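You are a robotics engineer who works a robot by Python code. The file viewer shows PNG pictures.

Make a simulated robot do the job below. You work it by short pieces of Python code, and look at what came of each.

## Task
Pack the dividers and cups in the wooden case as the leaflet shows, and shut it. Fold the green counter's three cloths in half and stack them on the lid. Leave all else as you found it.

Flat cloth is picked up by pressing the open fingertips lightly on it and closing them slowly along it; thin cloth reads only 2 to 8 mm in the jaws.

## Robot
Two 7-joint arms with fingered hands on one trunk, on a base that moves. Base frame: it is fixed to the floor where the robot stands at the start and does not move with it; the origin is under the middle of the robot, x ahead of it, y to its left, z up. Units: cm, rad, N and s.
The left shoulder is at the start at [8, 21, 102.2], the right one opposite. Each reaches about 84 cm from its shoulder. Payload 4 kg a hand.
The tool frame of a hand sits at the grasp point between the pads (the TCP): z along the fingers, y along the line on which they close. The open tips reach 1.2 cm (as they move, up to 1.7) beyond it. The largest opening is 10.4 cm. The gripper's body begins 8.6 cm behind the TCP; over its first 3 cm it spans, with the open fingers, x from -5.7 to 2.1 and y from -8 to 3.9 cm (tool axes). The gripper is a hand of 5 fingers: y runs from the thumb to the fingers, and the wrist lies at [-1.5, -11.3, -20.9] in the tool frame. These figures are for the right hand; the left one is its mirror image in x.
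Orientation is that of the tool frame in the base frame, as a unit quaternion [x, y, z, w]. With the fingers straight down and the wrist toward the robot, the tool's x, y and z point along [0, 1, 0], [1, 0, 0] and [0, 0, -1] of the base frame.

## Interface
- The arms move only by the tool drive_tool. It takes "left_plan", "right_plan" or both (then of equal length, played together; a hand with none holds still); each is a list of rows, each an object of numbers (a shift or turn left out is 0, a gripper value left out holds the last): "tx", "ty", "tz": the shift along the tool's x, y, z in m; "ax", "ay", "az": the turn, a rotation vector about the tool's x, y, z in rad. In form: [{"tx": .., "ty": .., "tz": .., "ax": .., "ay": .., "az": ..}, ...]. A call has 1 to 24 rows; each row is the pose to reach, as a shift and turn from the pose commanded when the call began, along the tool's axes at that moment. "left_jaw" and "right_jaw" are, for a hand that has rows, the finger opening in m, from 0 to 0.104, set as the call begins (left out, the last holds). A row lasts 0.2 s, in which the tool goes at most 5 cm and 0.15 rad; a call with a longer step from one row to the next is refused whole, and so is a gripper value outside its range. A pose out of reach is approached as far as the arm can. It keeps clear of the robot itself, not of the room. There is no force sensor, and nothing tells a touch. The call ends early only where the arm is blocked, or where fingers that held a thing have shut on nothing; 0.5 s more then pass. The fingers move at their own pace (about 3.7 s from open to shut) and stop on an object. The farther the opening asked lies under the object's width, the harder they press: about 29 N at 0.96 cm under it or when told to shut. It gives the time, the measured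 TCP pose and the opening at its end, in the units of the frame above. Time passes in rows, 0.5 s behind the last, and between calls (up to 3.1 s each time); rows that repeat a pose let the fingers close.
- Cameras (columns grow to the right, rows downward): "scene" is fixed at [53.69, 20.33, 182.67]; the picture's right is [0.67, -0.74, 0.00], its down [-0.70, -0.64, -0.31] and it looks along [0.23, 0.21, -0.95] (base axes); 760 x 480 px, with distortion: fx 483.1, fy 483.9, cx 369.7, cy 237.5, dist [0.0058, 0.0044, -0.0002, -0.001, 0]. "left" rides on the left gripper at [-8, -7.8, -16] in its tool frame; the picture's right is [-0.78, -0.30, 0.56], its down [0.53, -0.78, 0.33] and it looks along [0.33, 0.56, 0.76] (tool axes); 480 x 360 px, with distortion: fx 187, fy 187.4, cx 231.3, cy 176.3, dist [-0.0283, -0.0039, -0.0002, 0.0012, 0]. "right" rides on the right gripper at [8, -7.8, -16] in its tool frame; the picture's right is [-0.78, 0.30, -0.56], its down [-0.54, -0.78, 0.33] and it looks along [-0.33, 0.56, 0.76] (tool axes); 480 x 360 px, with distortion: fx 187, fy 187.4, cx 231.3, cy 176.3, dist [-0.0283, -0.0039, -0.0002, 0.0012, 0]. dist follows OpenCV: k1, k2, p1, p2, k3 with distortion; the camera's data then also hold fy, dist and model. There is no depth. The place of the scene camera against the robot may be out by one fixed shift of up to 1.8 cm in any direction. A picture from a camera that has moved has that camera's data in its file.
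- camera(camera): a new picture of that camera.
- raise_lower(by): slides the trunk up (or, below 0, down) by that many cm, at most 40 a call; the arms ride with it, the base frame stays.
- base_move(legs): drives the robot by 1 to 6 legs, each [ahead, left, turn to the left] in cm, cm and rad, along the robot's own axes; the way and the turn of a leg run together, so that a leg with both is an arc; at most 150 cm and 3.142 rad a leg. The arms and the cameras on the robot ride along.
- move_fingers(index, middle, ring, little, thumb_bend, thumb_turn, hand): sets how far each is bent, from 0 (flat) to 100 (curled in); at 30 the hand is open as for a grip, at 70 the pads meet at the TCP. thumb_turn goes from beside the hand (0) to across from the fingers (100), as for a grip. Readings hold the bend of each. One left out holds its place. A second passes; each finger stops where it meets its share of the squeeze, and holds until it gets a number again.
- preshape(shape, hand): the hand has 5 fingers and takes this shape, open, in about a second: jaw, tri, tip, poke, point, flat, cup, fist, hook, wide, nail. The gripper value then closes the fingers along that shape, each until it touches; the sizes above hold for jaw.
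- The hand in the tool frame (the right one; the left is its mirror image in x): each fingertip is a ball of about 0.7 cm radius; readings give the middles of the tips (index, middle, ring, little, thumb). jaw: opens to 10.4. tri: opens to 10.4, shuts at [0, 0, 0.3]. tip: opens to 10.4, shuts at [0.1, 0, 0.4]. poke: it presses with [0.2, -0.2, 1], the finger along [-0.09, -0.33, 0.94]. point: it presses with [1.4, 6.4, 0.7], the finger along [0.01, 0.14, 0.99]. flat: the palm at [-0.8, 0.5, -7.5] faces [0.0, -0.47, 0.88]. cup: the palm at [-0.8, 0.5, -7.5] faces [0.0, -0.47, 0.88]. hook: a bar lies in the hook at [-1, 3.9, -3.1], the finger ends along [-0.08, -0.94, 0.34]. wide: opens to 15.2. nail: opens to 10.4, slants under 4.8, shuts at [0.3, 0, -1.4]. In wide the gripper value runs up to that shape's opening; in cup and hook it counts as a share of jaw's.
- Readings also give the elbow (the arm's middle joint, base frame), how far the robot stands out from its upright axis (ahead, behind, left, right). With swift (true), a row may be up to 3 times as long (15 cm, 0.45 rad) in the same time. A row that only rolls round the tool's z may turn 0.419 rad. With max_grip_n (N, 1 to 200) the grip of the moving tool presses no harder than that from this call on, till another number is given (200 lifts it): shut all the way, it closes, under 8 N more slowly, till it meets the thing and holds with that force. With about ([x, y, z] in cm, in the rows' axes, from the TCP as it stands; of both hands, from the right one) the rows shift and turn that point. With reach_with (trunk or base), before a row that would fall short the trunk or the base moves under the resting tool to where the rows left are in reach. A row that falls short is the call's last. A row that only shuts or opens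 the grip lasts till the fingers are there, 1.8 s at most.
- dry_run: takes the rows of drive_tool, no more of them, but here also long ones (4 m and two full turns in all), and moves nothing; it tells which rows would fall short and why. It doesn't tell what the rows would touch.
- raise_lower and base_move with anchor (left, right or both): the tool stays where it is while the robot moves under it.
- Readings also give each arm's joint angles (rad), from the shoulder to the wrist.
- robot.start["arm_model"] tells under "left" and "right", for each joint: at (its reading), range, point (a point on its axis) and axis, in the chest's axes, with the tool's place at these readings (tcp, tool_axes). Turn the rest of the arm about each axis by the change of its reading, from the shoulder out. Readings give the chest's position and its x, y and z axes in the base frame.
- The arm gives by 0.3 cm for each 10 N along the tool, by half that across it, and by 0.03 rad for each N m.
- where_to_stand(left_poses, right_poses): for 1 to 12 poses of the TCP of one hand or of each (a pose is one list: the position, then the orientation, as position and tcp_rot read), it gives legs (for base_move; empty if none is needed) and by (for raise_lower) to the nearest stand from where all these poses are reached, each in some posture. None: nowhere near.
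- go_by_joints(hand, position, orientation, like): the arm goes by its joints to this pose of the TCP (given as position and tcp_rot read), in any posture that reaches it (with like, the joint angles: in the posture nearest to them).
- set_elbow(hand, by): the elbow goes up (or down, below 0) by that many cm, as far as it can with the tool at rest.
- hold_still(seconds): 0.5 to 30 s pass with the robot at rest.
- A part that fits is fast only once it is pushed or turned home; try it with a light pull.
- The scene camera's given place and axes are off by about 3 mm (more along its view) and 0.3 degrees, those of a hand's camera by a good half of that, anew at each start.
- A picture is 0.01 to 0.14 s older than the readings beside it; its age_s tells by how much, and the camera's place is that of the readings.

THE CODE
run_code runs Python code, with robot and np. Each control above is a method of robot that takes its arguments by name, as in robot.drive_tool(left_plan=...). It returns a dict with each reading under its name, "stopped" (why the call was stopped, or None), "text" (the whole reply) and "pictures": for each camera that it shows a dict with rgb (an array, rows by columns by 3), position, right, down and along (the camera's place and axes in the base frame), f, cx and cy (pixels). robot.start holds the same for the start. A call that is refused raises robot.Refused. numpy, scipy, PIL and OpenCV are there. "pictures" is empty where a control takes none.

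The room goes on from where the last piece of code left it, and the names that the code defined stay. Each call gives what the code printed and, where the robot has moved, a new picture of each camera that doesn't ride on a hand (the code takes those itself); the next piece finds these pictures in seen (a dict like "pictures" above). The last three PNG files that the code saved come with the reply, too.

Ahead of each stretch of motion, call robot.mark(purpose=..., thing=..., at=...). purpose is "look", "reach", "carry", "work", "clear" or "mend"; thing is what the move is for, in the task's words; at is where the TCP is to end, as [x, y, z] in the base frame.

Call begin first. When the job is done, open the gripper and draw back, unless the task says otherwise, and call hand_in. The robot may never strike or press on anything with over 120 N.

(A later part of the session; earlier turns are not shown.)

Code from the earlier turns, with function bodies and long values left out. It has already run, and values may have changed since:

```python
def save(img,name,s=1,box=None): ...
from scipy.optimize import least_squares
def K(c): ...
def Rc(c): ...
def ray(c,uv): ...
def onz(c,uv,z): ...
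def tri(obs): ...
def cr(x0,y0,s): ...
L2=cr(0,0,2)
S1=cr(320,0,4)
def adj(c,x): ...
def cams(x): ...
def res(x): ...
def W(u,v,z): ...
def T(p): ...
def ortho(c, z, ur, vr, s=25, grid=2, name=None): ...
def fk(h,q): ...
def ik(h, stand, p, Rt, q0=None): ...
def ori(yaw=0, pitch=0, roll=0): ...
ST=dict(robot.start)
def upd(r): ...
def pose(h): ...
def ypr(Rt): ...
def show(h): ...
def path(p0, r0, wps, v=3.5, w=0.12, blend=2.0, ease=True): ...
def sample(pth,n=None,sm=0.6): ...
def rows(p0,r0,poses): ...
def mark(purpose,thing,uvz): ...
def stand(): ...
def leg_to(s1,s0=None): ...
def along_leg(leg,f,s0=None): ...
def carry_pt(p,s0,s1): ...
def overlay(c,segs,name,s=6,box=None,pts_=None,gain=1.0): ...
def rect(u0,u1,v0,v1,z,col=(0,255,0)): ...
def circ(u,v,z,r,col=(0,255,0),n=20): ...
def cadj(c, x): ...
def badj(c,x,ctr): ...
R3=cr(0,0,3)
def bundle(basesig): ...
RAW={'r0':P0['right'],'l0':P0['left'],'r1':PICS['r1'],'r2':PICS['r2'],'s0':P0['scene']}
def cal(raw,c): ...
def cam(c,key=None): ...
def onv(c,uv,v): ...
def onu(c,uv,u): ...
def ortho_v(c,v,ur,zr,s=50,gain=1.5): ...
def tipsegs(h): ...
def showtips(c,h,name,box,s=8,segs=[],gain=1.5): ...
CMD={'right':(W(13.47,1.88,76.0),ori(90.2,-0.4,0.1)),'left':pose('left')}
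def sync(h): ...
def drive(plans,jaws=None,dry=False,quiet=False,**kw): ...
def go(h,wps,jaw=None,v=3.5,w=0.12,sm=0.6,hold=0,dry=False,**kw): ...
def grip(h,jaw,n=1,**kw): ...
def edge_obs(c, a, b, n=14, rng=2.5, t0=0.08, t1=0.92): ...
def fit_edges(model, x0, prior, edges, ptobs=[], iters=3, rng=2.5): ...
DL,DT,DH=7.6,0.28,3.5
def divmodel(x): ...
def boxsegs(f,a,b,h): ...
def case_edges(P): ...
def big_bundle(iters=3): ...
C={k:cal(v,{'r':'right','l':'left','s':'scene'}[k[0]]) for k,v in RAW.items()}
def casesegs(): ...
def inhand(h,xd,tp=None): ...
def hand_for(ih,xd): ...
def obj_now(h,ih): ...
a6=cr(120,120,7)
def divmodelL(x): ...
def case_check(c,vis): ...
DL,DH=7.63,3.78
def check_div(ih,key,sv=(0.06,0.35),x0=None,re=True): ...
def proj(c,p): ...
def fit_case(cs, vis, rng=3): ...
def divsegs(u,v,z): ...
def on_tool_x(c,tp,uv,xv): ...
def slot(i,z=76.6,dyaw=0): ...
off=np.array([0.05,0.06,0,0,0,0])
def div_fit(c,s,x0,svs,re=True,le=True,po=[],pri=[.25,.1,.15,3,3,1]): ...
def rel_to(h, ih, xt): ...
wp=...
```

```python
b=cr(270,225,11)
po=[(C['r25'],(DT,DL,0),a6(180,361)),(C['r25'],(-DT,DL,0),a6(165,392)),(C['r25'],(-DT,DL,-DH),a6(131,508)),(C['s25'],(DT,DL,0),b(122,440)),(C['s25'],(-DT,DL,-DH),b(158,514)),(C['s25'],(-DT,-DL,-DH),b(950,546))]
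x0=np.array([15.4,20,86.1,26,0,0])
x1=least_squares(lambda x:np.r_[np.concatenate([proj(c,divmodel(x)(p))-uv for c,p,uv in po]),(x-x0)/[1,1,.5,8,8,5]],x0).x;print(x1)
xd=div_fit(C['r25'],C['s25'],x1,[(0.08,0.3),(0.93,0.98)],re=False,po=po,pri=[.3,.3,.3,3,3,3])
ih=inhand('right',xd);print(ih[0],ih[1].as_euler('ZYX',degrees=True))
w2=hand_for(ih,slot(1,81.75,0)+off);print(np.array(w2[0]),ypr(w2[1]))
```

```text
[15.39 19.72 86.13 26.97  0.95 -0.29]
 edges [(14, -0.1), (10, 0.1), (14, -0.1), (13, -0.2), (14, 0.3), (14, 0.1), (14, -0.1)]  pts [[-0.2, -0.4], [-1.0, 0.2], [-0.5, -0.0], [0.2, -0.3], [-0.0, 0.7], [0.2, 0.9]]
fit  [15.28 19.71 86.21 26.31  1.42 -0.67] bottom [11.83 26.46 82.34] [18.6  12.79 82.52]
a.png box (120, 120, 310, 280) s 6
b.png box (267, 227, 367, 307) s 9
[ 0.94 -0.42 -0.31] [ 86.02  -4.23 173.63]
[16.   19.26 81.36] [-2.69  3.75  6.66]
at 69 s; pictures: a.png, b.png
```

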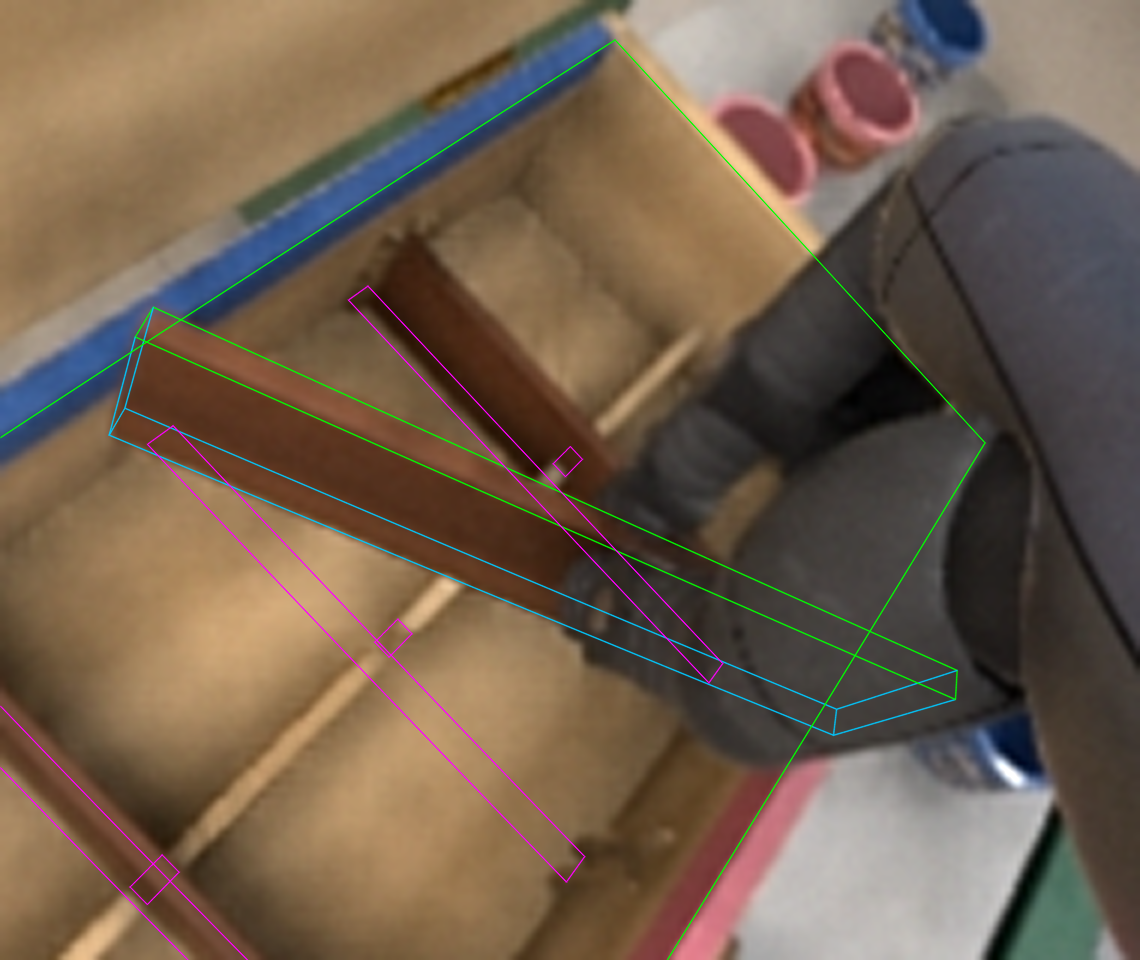

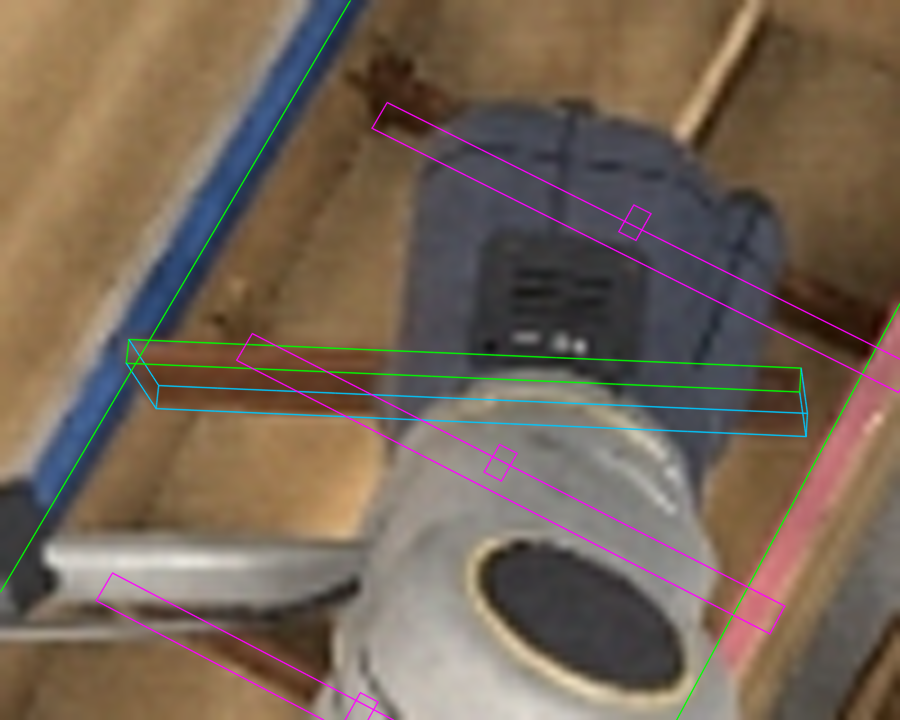

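```python
off=np.array([0.05,0.04,0,0,0,0])
w0=hand_for(ih,slot(1,85.3,22)+off);w1=hand_for(ih,slot(1,83.5,18)+off);w2=hand_for(ih,slot(1,81.7,0)+off)
go('right',[w0,w1,w2],v=1.2,w=0.09,hold=1)
print(ST['right_fingertips'])
C['r26']=cam('right','r26');C['s26']=cam('scene','s26')
xd=div_fit(C['r26'],C['s26'],obj_now('right',ih),[(0.07,0.25)],re=False,le=True,pri=[.25,.08,.15,3,3,.7]);print(slot(1))
```

```text
right uvz [15.93 19.18 81.34] ypr [-2.73  3.94  6.39] gap 0.29 elbow [  7.27 -13.58 105.2 ] q [0.684, 1.665, -1.67, 2.047, 0.881, -1.468, 1.826] t 71.1
   err [-0.08 -0.05  0.03] [-0.2  -0.27  0.03]
[[0.09, 0.81, 0.35], [-0.81, -0.26, -5.85], [-2.51, -0.42, -6.61], [-3.67, -0.5, -7.06], [0.12, -0.82, 0.14]]
 edges [(1, 0.4), (2, -0.1), (9, 0.0), (7, 0.1), (6, -0.1)]  pts []
fit  [15.92 20.1  81.76  7.74 -1.09 -0.26] bottom [14.97 27.66 77.95] [17.02 12.54 78.02]
a.png box (120, 120, 310, 280) s 6
b.png box (270, 229, 370, 309) s 9
[15.55 20.11 76.6   1.75  0.    0.  ]
at 71 s; pictures: scene, a.png, b.png
```

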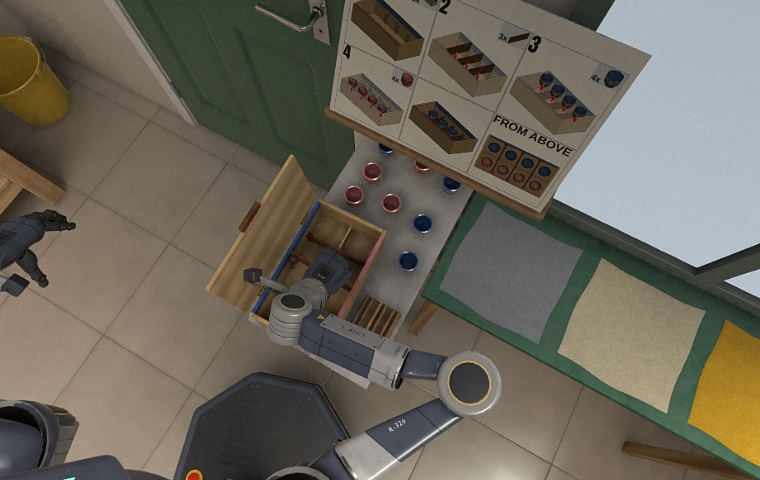

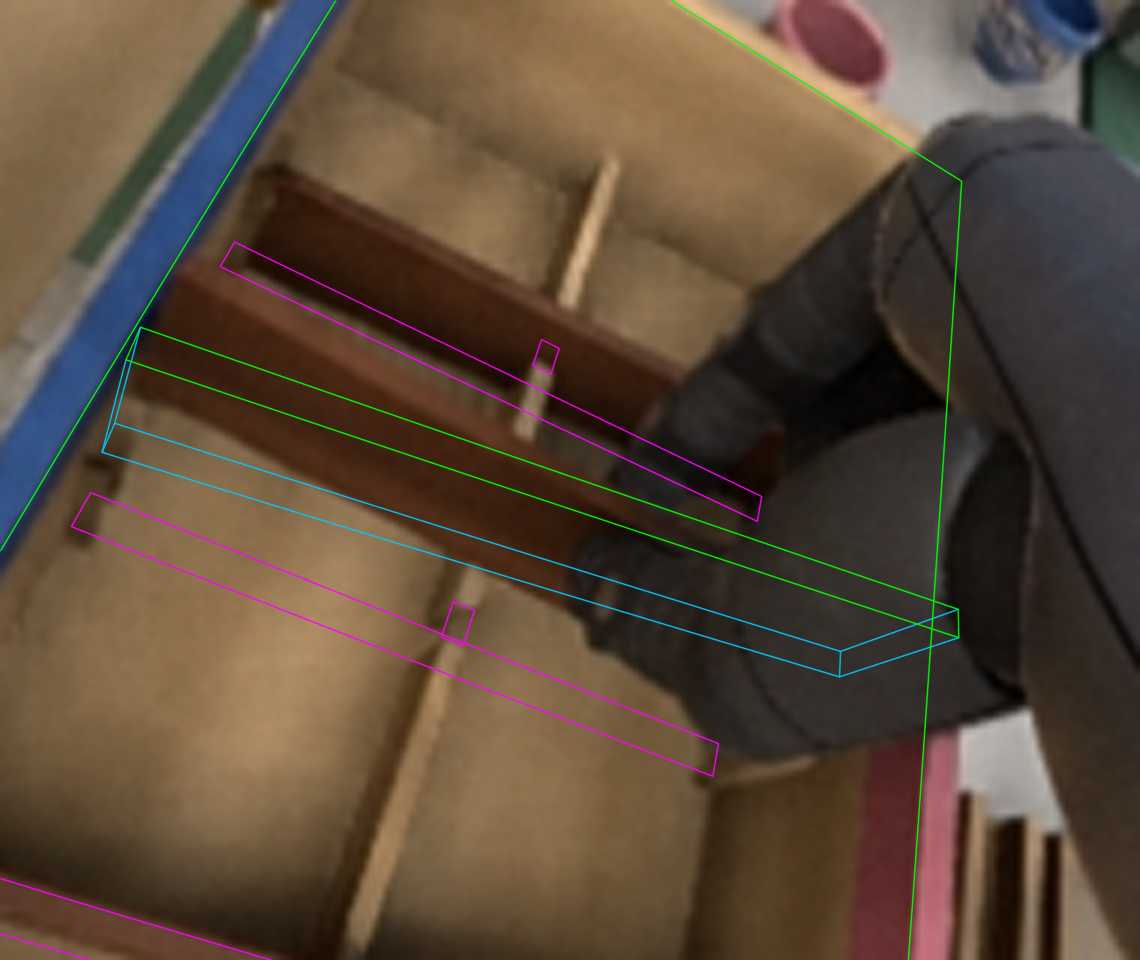

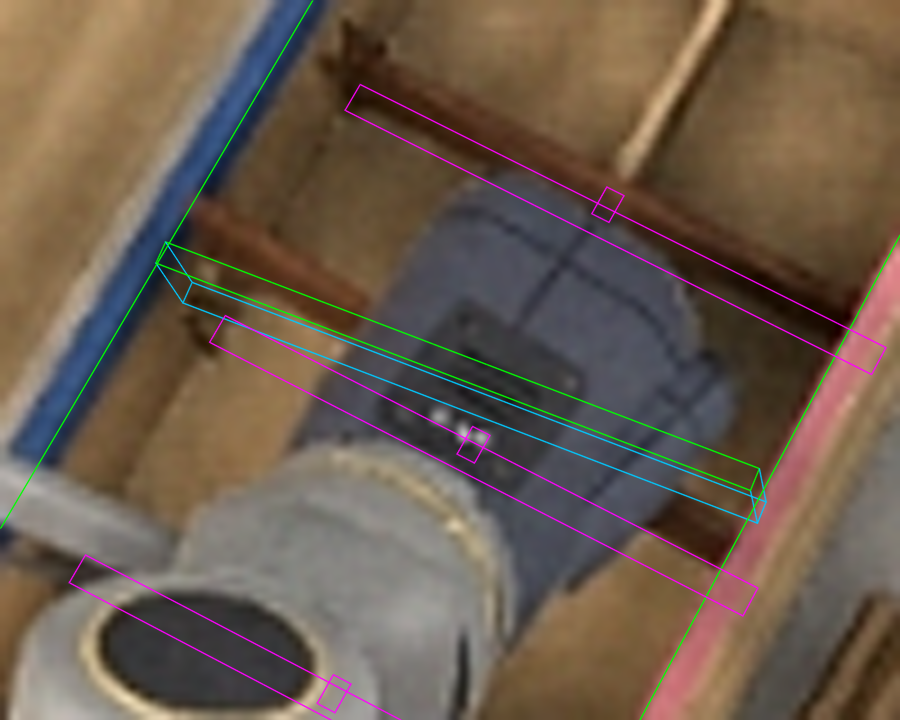

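```python
a=cr(120,120,6);b=cr(270,229,9)
po=[(C['r26'],(DT,DL,0),a(194,250)),(C['r26'],(-DT,DL,0),a(178,275)),(C['r26'],(-DT,DL,-DH),a(128,390)),(C['s26'],(DT,DL,0),b(202,198)),(C['s26'],(-DT,-DL,-DH),b(730,568))]
x0=obj_now('right',ih);x0[3]=-3
x1=least_squares(lambda x:np.r_[np.concatenate([proj(c,divmodel(x)(p))-uv for c,p,uv in po]),(x-x0)/[1,.3,.3,8,8,3]],x0).x;print(x1)
xd=div_fit(C['r26'],C['s26'],x1,[(0.07,0.25),(0.88,0.96)],re=False,po=po,pri=[.3,.15,.2,3,3,1.5])
ih=inhand('right',xd);print(ih[0],ih[1].as_euler('ZYX',degrees=True))
```

```text
[16.16 20.01 81.77 -1.08  3.8   1.64]
 edges [(13, -0.1), (3, 0.4), (4, -1.1), (12, 0.0), (12, 0.1), (14, -0.2), (14, 0.0)]  pts [[-0.2, -0.2], [-0.7, 0.0], [-0.5, -1.5], [-0.7, -0.8], [-0.7, 0.8]]
fit  [15.98 20.04 81.69 -1.89  1.93  3.14] bottom [16.13 27.86 78.34] [15.6  12.63 77.5 ]
a.png box (120, 120, 310, 280) s 6
b.png box (270, 229, 370, 309) s 9
[ 0.89  0.04 -0.25] [ 89.82  -5.93 176.78]
at 71 s; pictures: a.png, b.png
```

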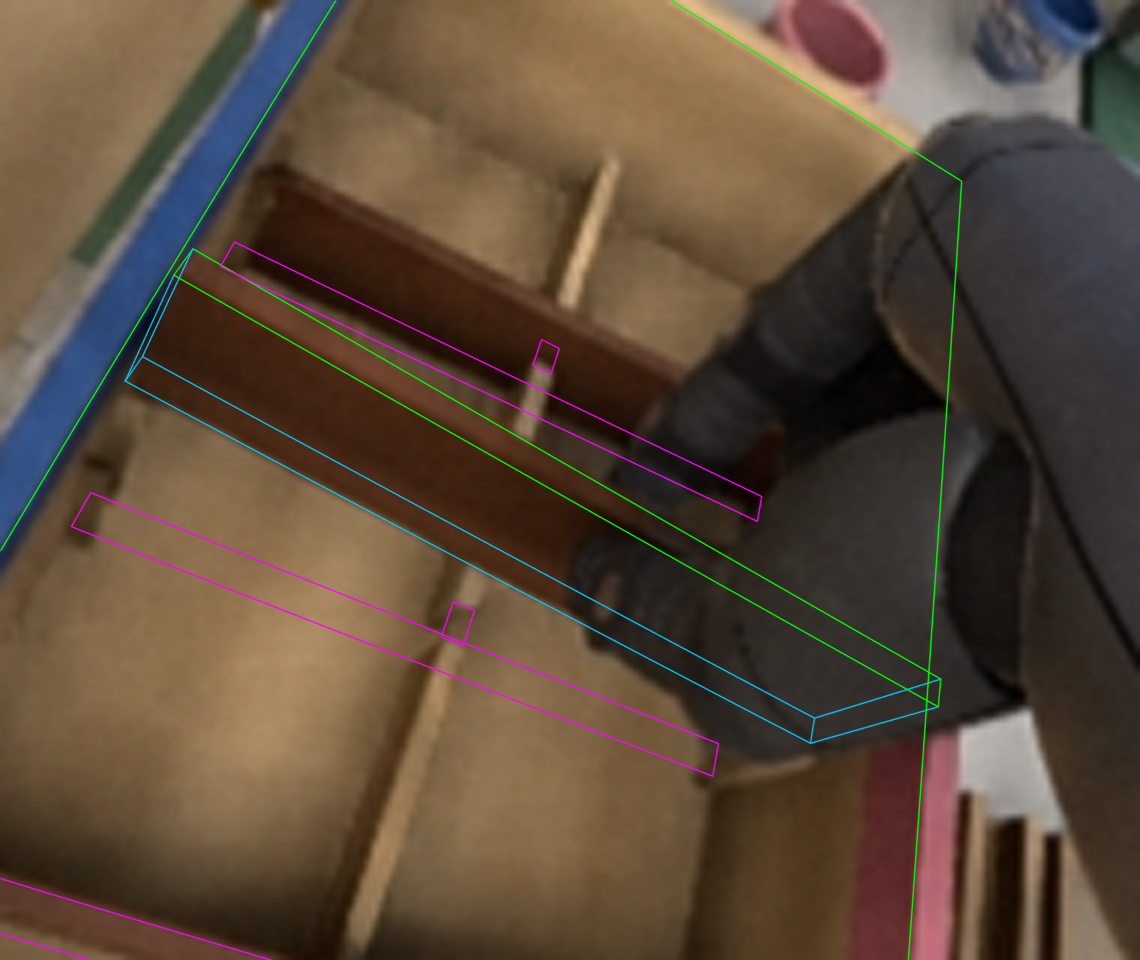

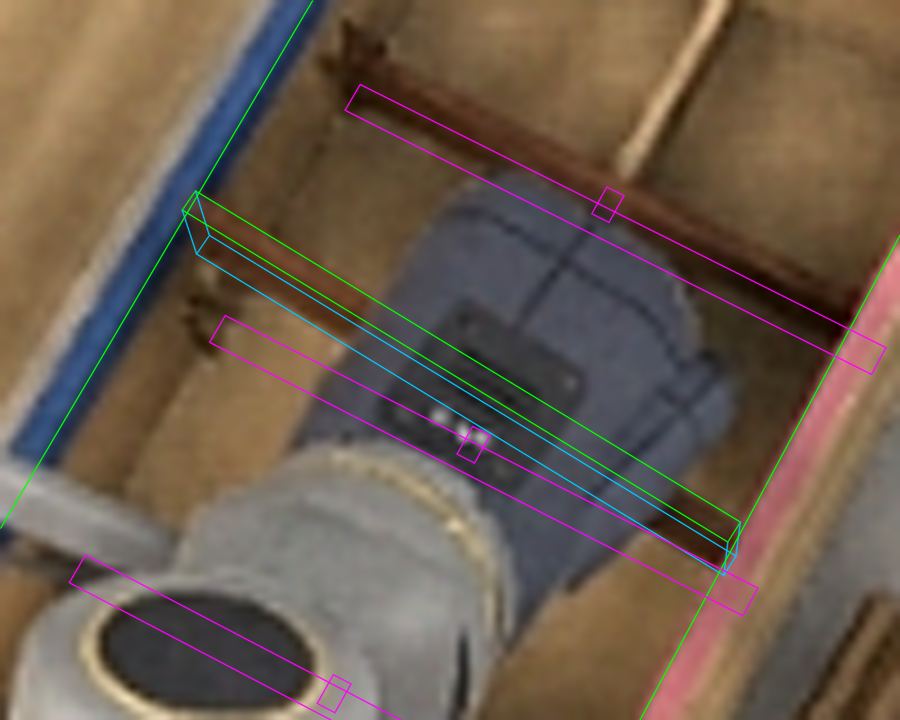

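```python
go('right',[rel_to('right',ih,slot(1,81.65)+[0,0,0,0,0,0.7])],v=0.5,w=0.04,hold=1)
print(ST['right_fingertips'])
C['r27']=cam('right','r27');C['s27']=cam('scene','s27')
xd=div_fit(C['r27'],C['s27'],obj_now('right',ih),[(0.07,0.25),(0.88,0.96)],re=False,pri=[.25,.15,.15,3,3,2]);print(slot(1))
```

```text
right uvz [15.61 19.24 81.36] ypr [0.95 5.92 4.16] gap 0.2 elbow [  7.34 -13.29 105.99] q [0.675, 1.691, -1.696, 2.07, 0.857, -1.454, 1.801] t 72.2
   err [-0.03 -0.05  0.05] [-0.21 -0.11  0.24]
[[0.24, 0.64, 0.35], [-0.81, -0.26, -5.85], [-2.51, -0.42, -6.61], [-3.67, -0.5, -7.06], [0.12, -0.82, 0.14]]
 edges [(14, -0.1), (11, 0.1), (9, -0.1), (9, 0.0), (14, 0.1), (14, -0.1), (14, 0.1)]  pts []
fit  [15.56 20.26 81.7   3.33  1.49  1.54] bottom [15.02 27.97 78.13] [15.89 12.74 77.72]
a.png box (120, 120, 310, 280) s 6
b.png box (268, 230, 368, 310) s 9
[15.55 20.11 76.6   1.75  0.    0.  ]
at 72 s; pictures: scene, a.png, b.png
```

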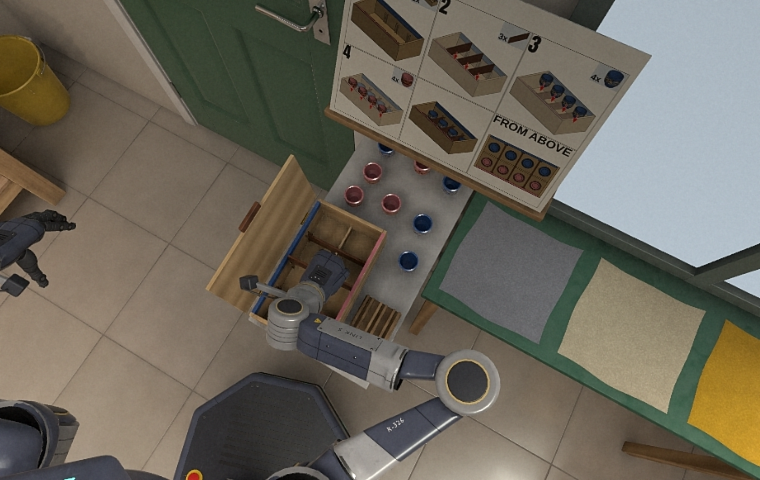

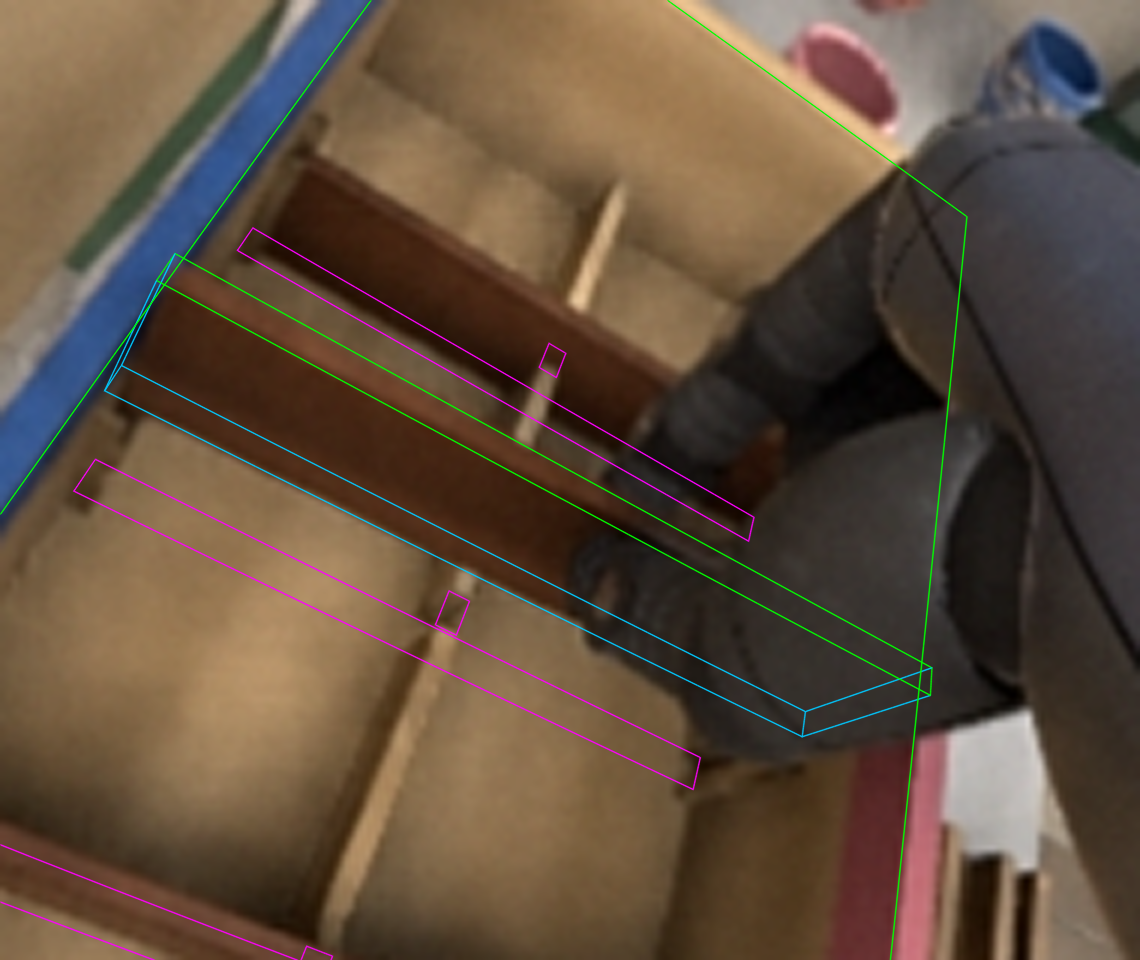

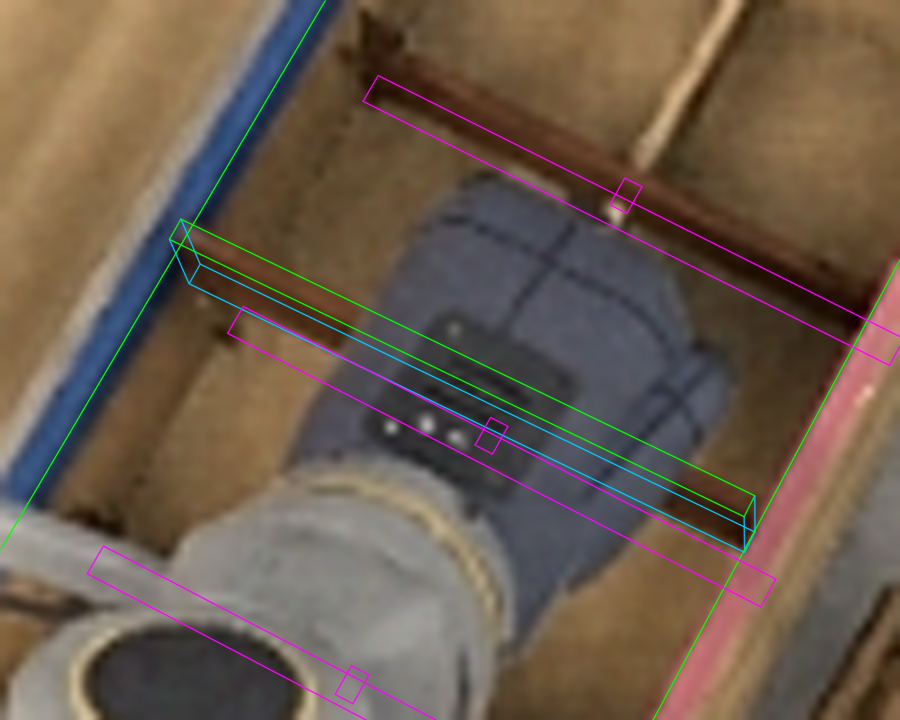

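```python
ih=inhand('right',xd)
e=np.array([0,0,0,0.3,0.7,0.7])
w=rel_to('right',ih,slot(1,81.5)+e);w2=rel_to('right',ih,slot(1,79.5)+e)
go('right',[w+(0.2,),w2],v=0.7,w=0.03,hold=0)
print(ST['right_fingertips'])
C['r28']=cam('right','r28');C['s28']=cam('scene','s28')
xd=div_fit(C['r28'],C['s28'],obj_now('right',ih),[(0.07,0.25),(0.88,0.95)],re=False,le=False,pri=[.25,.15,.15,3,3,2]);print(slot(1))
```

```text
right uvz [15.53 19.22 79.2 ] ypr [0.32 6.63 3.45] gap 0.34 elbow [  7.84 -12.48 104.7 ] q [0.646, 1.642, -1.766, 2.065, 0.773, -1.47, 1.85] t 73.7
   err [-0.07  0.08  0.08] [-0.06  0.06 -0.29]
[[0.14, 0.71, 0.42], [-0.81, -0.26, -5.85], [-2.51, -0.42, -6.61], [-3.67, -0.5, -7.06], [0.12, -0.82, 0.14]]
 edges [(14, -0.2), (13, 0.1), (14, 0.0), (14, 0.2), (14, -0.2), (14, 0.2)]  pts []
fit  [15.43 20.24 79.48  1.84 -2.58 -2.62] bottom [15.38 27.69 75.36] [15.84 12.45 76.06]
a.png box (120, 120, 310, 280) s 6
b.png box (269, 233, 369, 313) s 9
[15.55 20.11 76.6   1.75  0.    0.  ]
at 74 s; pictures: scene, a.png, b.png
```

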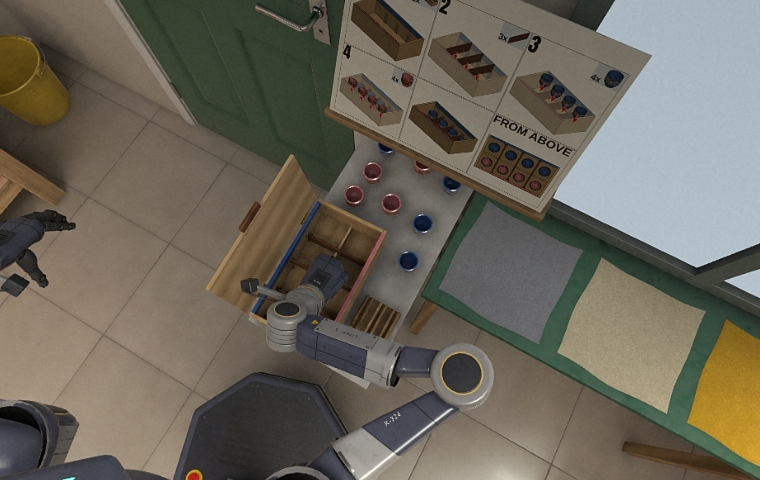

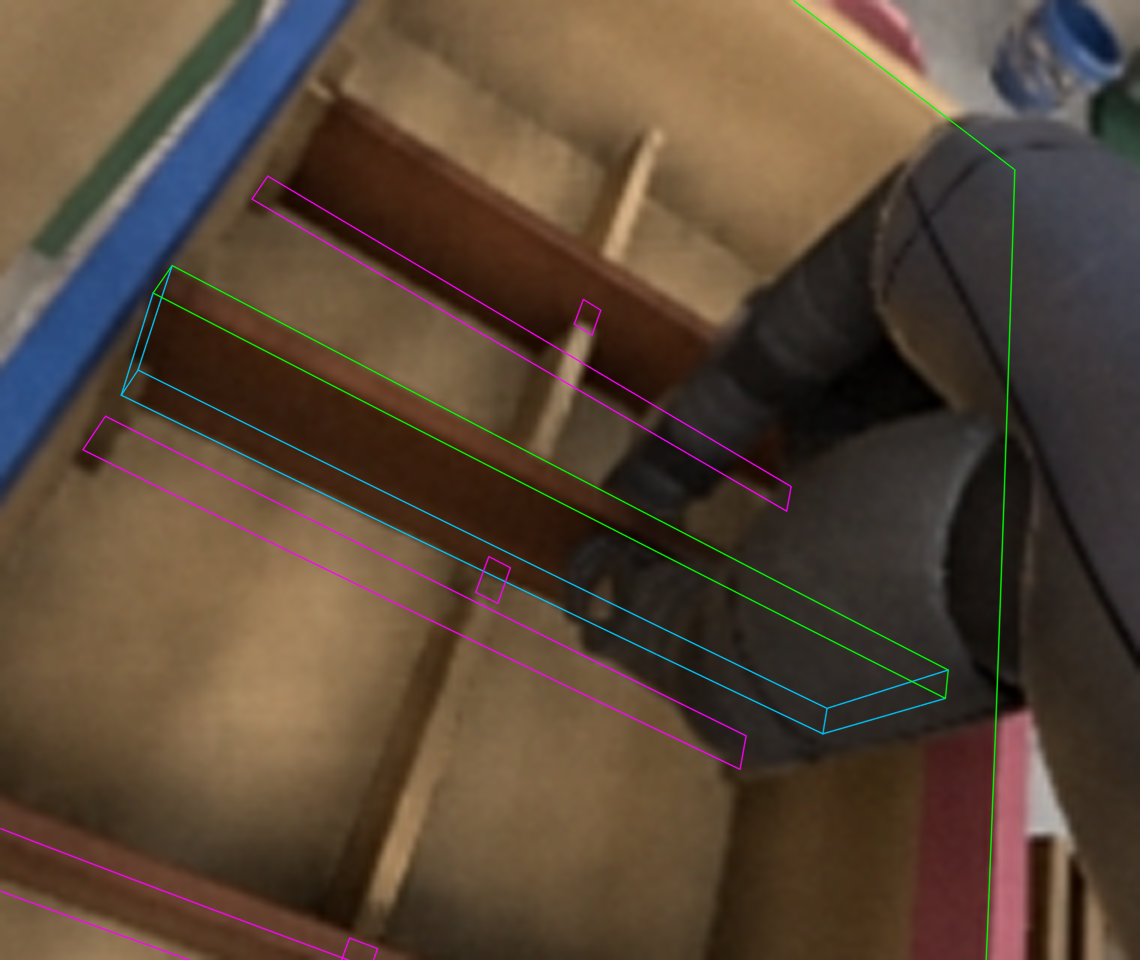

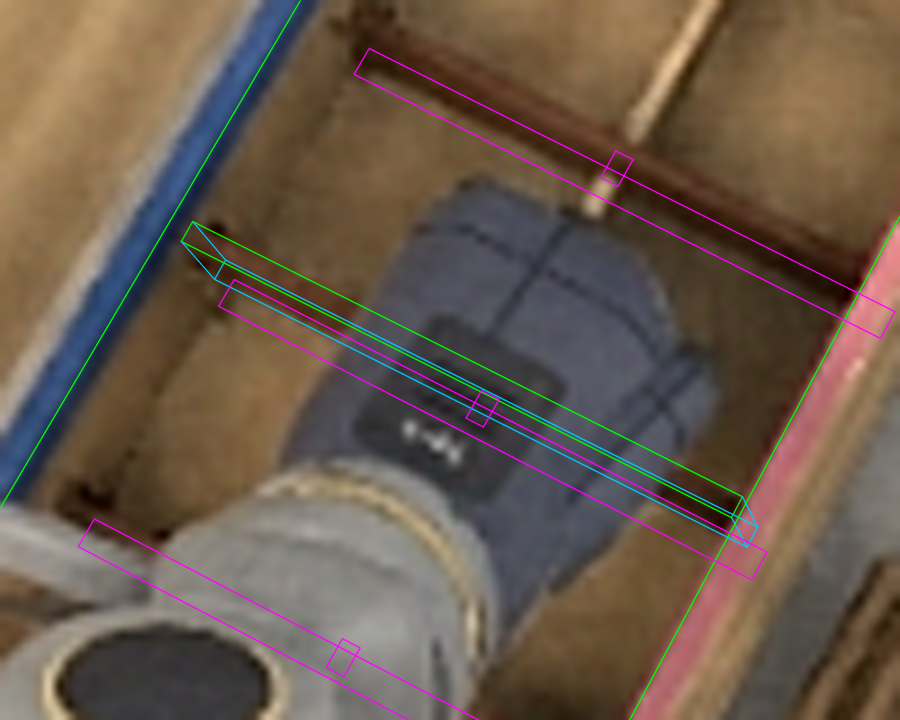

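```python
ih=inhand('right',xd)
p,r=CMD['right']
go('right',[(T(p)+[0.05,0,-2.8],r)],v=0.8,hold=0)
print(ST['right_fingertips'])
C['r29']=cam('right','r29');C['s29']=cam('scene','s29')
x0=obj_now('right',ih);x0[4:]=0
xd=div_fit(C['r29'],C['s29'],x0,[(0.1,0.25),(0.85,0.9)],re=False,le=False,pri=[.25,.15,.3,3,3,2]);print(slot(1))
```

```text
right uvz [15.6  19.1  76.35] ypr [0.07 6.6  3.3 ] gap 0.1 elbow [  8.13 -12.14 103.3 ] q [0.632, 1.588, -1.857, 2.044, 0.684, -1.438, 1.895] t 75.0
   err [-0.06 -0.04  0.03] [-0.04 -0.12 -0.05]
[[0.14, 0.71, 0.42], [-0.81, -0.26, -5.85], [-2.51, -0.42, -6.61], [-3.67, -0.5, -7.06], [0.05, -0.81, 0.27]]
 edges [(14, -0.1), (14, 0.0), (9, -0.4), (14, 0.2), (7, 0.2), (14, -0.1)]  pts []
fit  [15.52 20.12 76.73  1.78 -2.3  -0.23] bottom [15.44 27.74 72.93] [15.91 12.49 72.99]
a.png box (120, 120, 310, 280) s 6
b.png box (271, 236, 371, 316) s 9
[15.55 20.11 76.6   1.75  0.    0.  ]
at 75 s; pictures: scene, a.png, b.png
```

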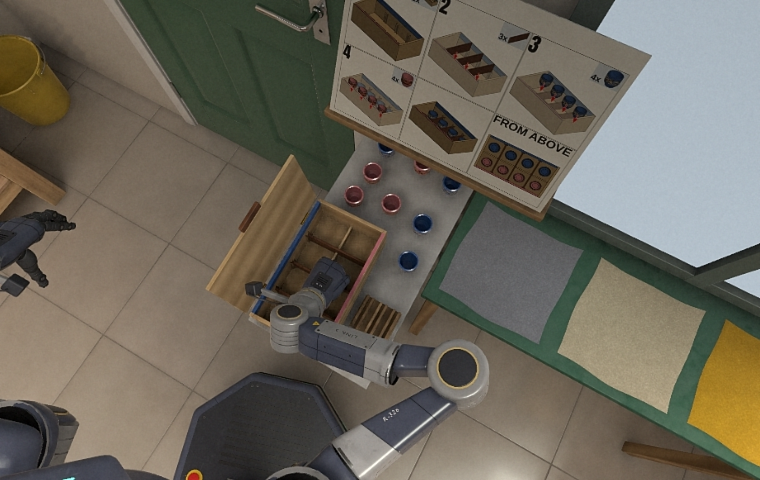

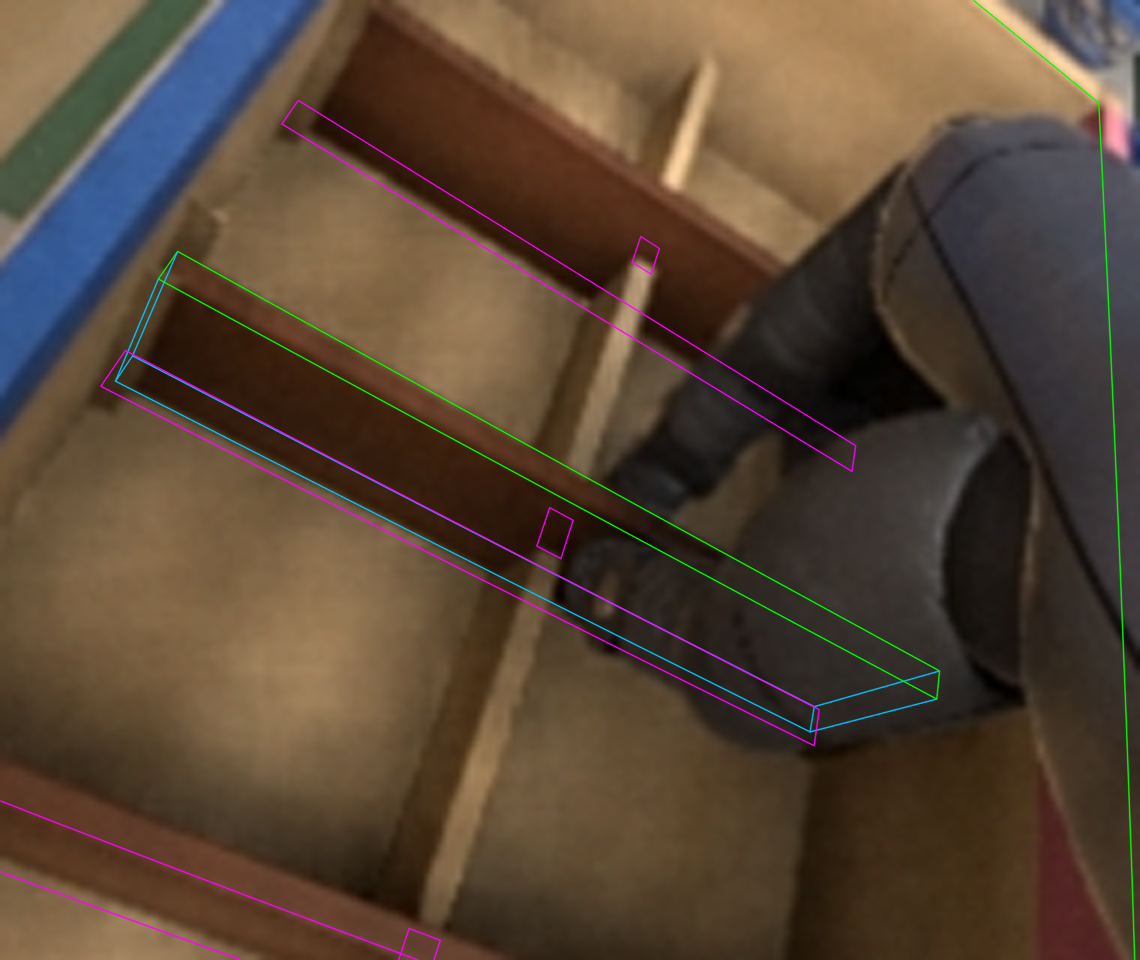

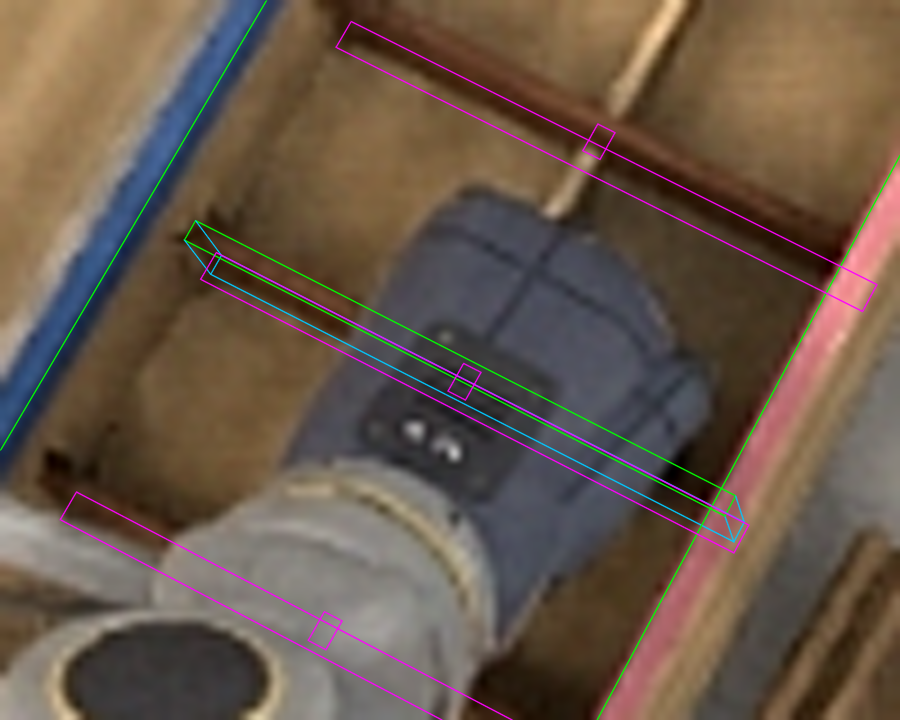

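```python
b=cr(340,260,12);a=cr(130,100,6)
p,e=tri([(C['r22'],a(543,763)),(C['s22'],b(450,612))]);tp=(W(14.51,8.02,83.01),ori(89.78,15.03,5.81));print('thumb IP cap',tp[1].inv().apply(p-tp[0]),e)
print('thumb outline',[tp[1].inv().apply(onz(C['s22'],b(*q),z)-tp[0]) for q,z in[((520,640),86),((600,655),88),((600,655),90)]])
C['r1']=cal(RAW['r1'],'right');C['r0']=cal(RAW['r0'],'right');C['l0']=cal(RAW['l0'],'left');C['s0']=cal(RAW['s0'],'scene');C['r2']=cal(RAW['r2'],'right')
CUPS={'b1':(28.23,5.1),'b2':(37.75,6.45),'b3':(50.1,5.05),'b4':(51.7,23.35),'p1':(36.3,23.85),'p2':(38.7,15.2),'p3':(43.75,23.05),'p4':(51.8,13.45)}
def cupsegs(u,v,zb=71.95,h=4.2,rt=2.28,rb=1.65): return circ(u,v,zb+h,rt)+circ(u,v,zb,rb,(0,200,255))
sg=sum([cupsegs(*q) for q in CUPS.values()],[])
led=[((38.9,30.4,101.65),(38.6,-13.6,101.65),(255,0,255)),((38.9,30.4,100),(38.6,-13.6,100),(255,255,0))]
overlay(C['r1'],sg+led,'a.png',8,(280,0,440,130),gain=1.5)
overlay(C['r7'],sg,'b.png',9,(220,90,350,190),gain=1.5)
overlay(C['r0'],sg,'c.png',14,(70,0,150,50),gain=1.5);
```

```text
thumb IP cap [ 0.91 -2.57 -1.68] [array([-0.6, -0.5]), array([ 0.3, -0.2])]
thumb outline [array([ 1.34, -3.36, -3.88]), array([ 1.47, -4.15, -6.16]), array([ 2.  , -3.72, -8.08])]
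a.png box (280, 0, 440, 130) s 8
b.png box (220, 90, 350, 190) s 9
c.png box (70, 0, 150, 50) s 14
at 75 s; pictures: a.png, b.png, c.png
```

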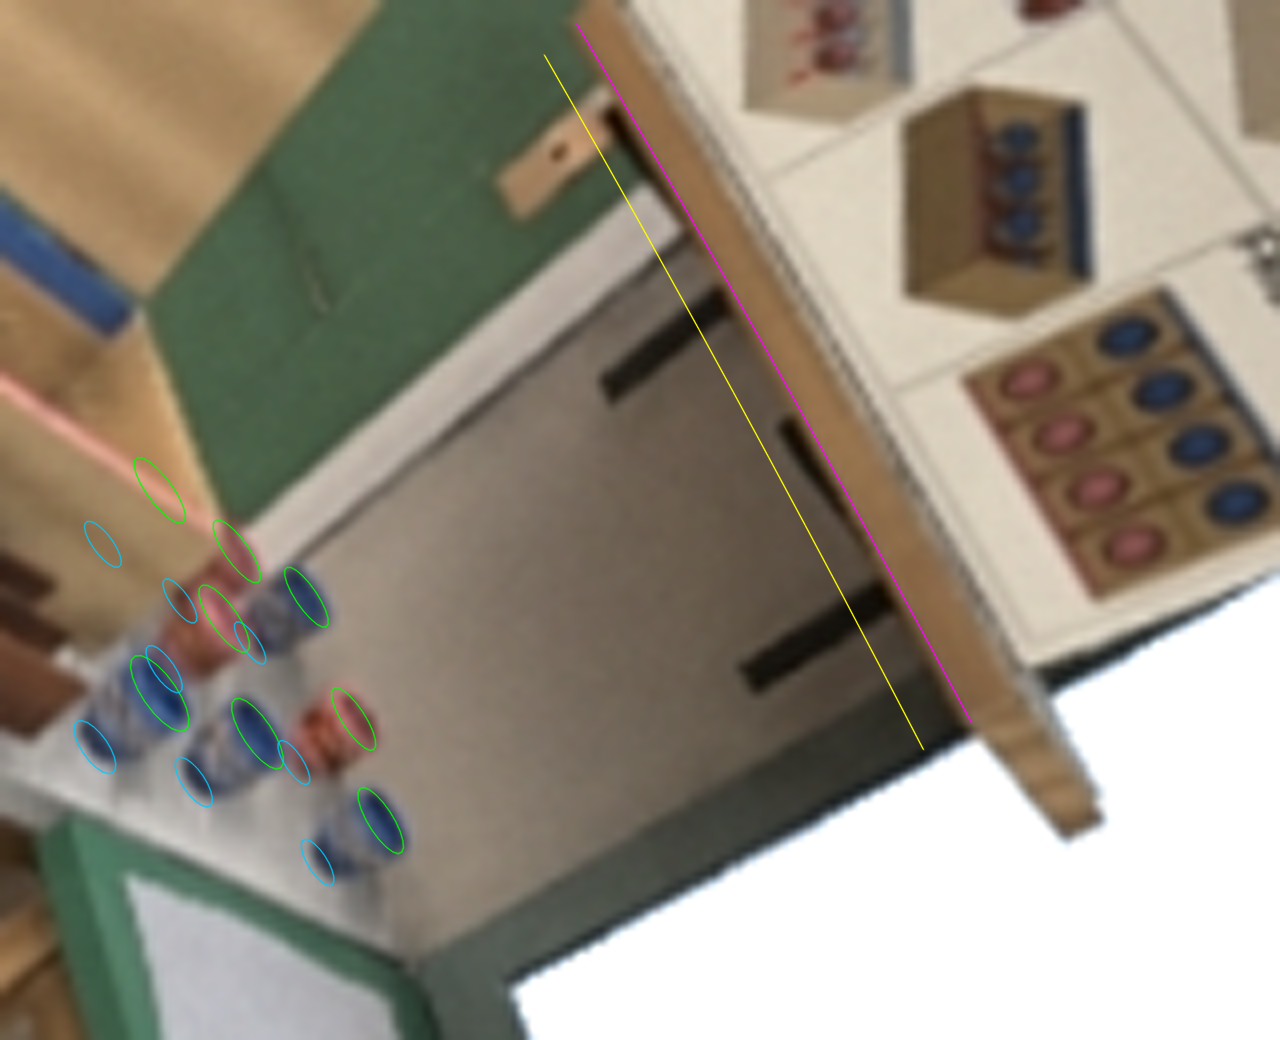

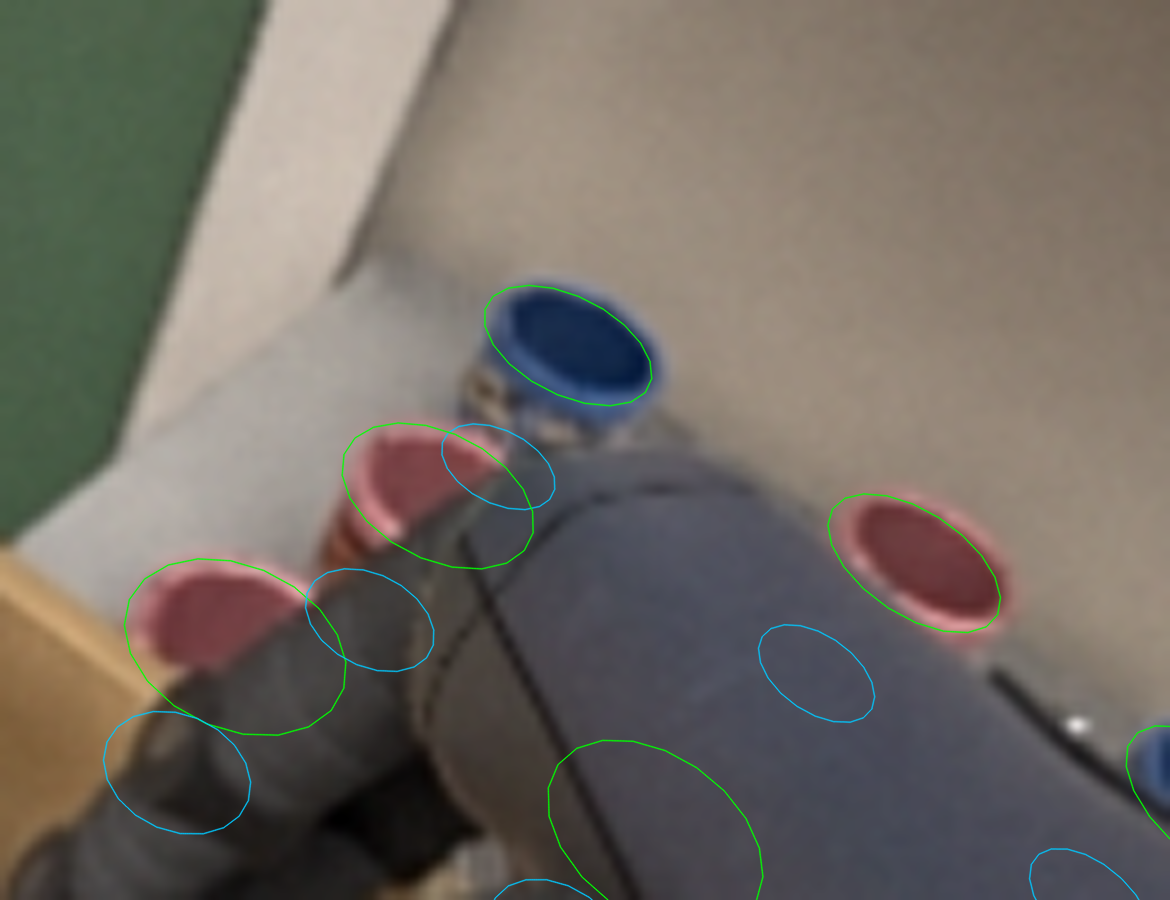

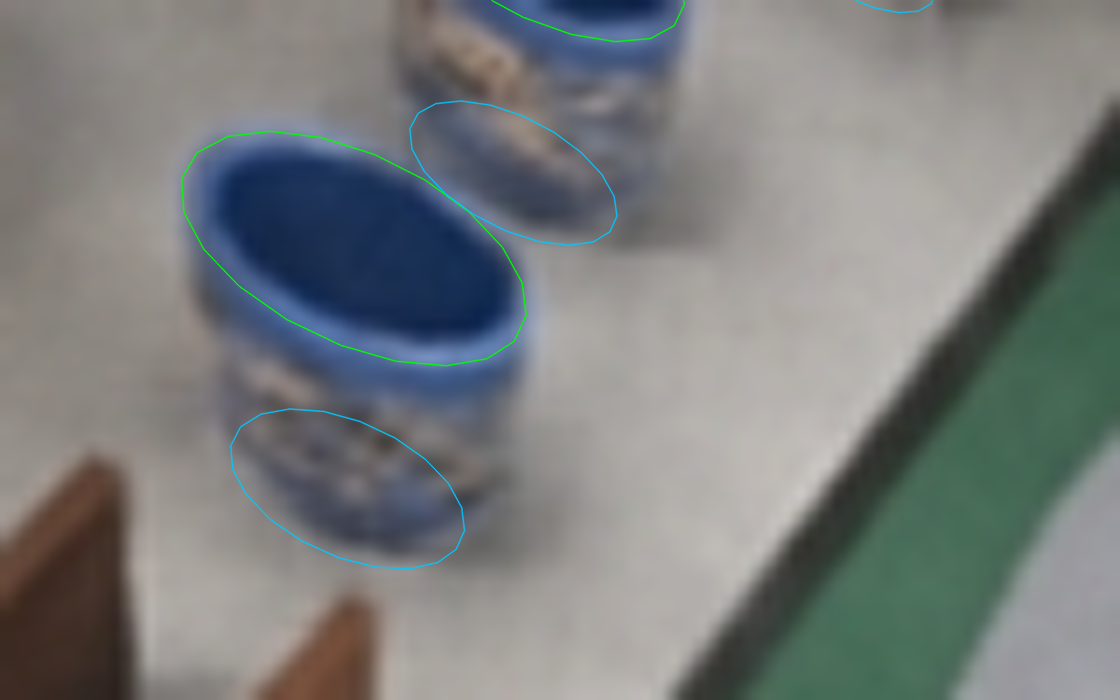

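```python
a1=cr(280,0,8)
for n,o in dict(ledgeR=[(C['s0'],S1(882,886)),(C['r1'],a1(1066,840))],ledgeL=[(C['s0'],S1(16,455)),(C['r1'],a1(570,22)),(C['l0'],L2(160,168)),(C['r2'],R3(1228,390))],
  brL=[(C['r1'],a1(606,392)),(C['l0'],L2(232,147))],brR=[(C['r1'],a1(746,680)),(C['l0'],L2(309,38))]).items():
    p,e=tri(o);print(n,T(p),e)
def fit_rim(cs,u,v,z=76.15,r=2.28,arcs=None,pz=0.05):
    x=np.array([u,v,z,r]);x0=x.copy()
    for it in range(3):
        E=[]
        for k,c in enumerate(cs):
            a0,a1_=(arcs[k] if arcs else (0,360))
            for t in np.radians(np.arange(a0,a1_,12)):
                f=lambda x,t:W(x[0]+x[3]*np.cos(t),x[1]+x[3]*np.sin(t),x[2])
                for q in edge_obs(c,f(x,t-0.02),f(x,t+0.02),n=1,rng=1.8 if it==0 else 1.2,t0=.5,t1=.5): E.append((c,t,q[1],q[2]))
        s=least_squares(lambda x:np.r_[[((proj(c,f(x,t))-uv)@nr)/0.5 for c,t,uv,nr in E],(x-x0)/[1,1,pz,0.05]],x,loss='soft_l1');x=s.x
    return x
ortho(C['s21'],76.15,(22,54),(0,30),36,1,'a.png')
save(C['l0']['rgb'],'b.png',6,(60,0,240,140))
```

```text
ledgeR [ 40.23 -16.24 101.44] [array([16.9, -0.1]), array([-7.6, -5.7])]
ledgeL [ 38.87  30.51 101.59] [array([1.3, 1. ]), array([0.6, 0.2]), array([-0.5,  1.6]), array([ 0.5, -0.3])]
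brL [57.57 26.01 93.48] [array([ 0.1, -0. ]), array([0.1, 0.1])]
brR [57.93  4.47 93.42] [array([ 0.4, -0.2]), array([0.4, 0.5])]
at 75 s; pictures: a.png, b.png
```

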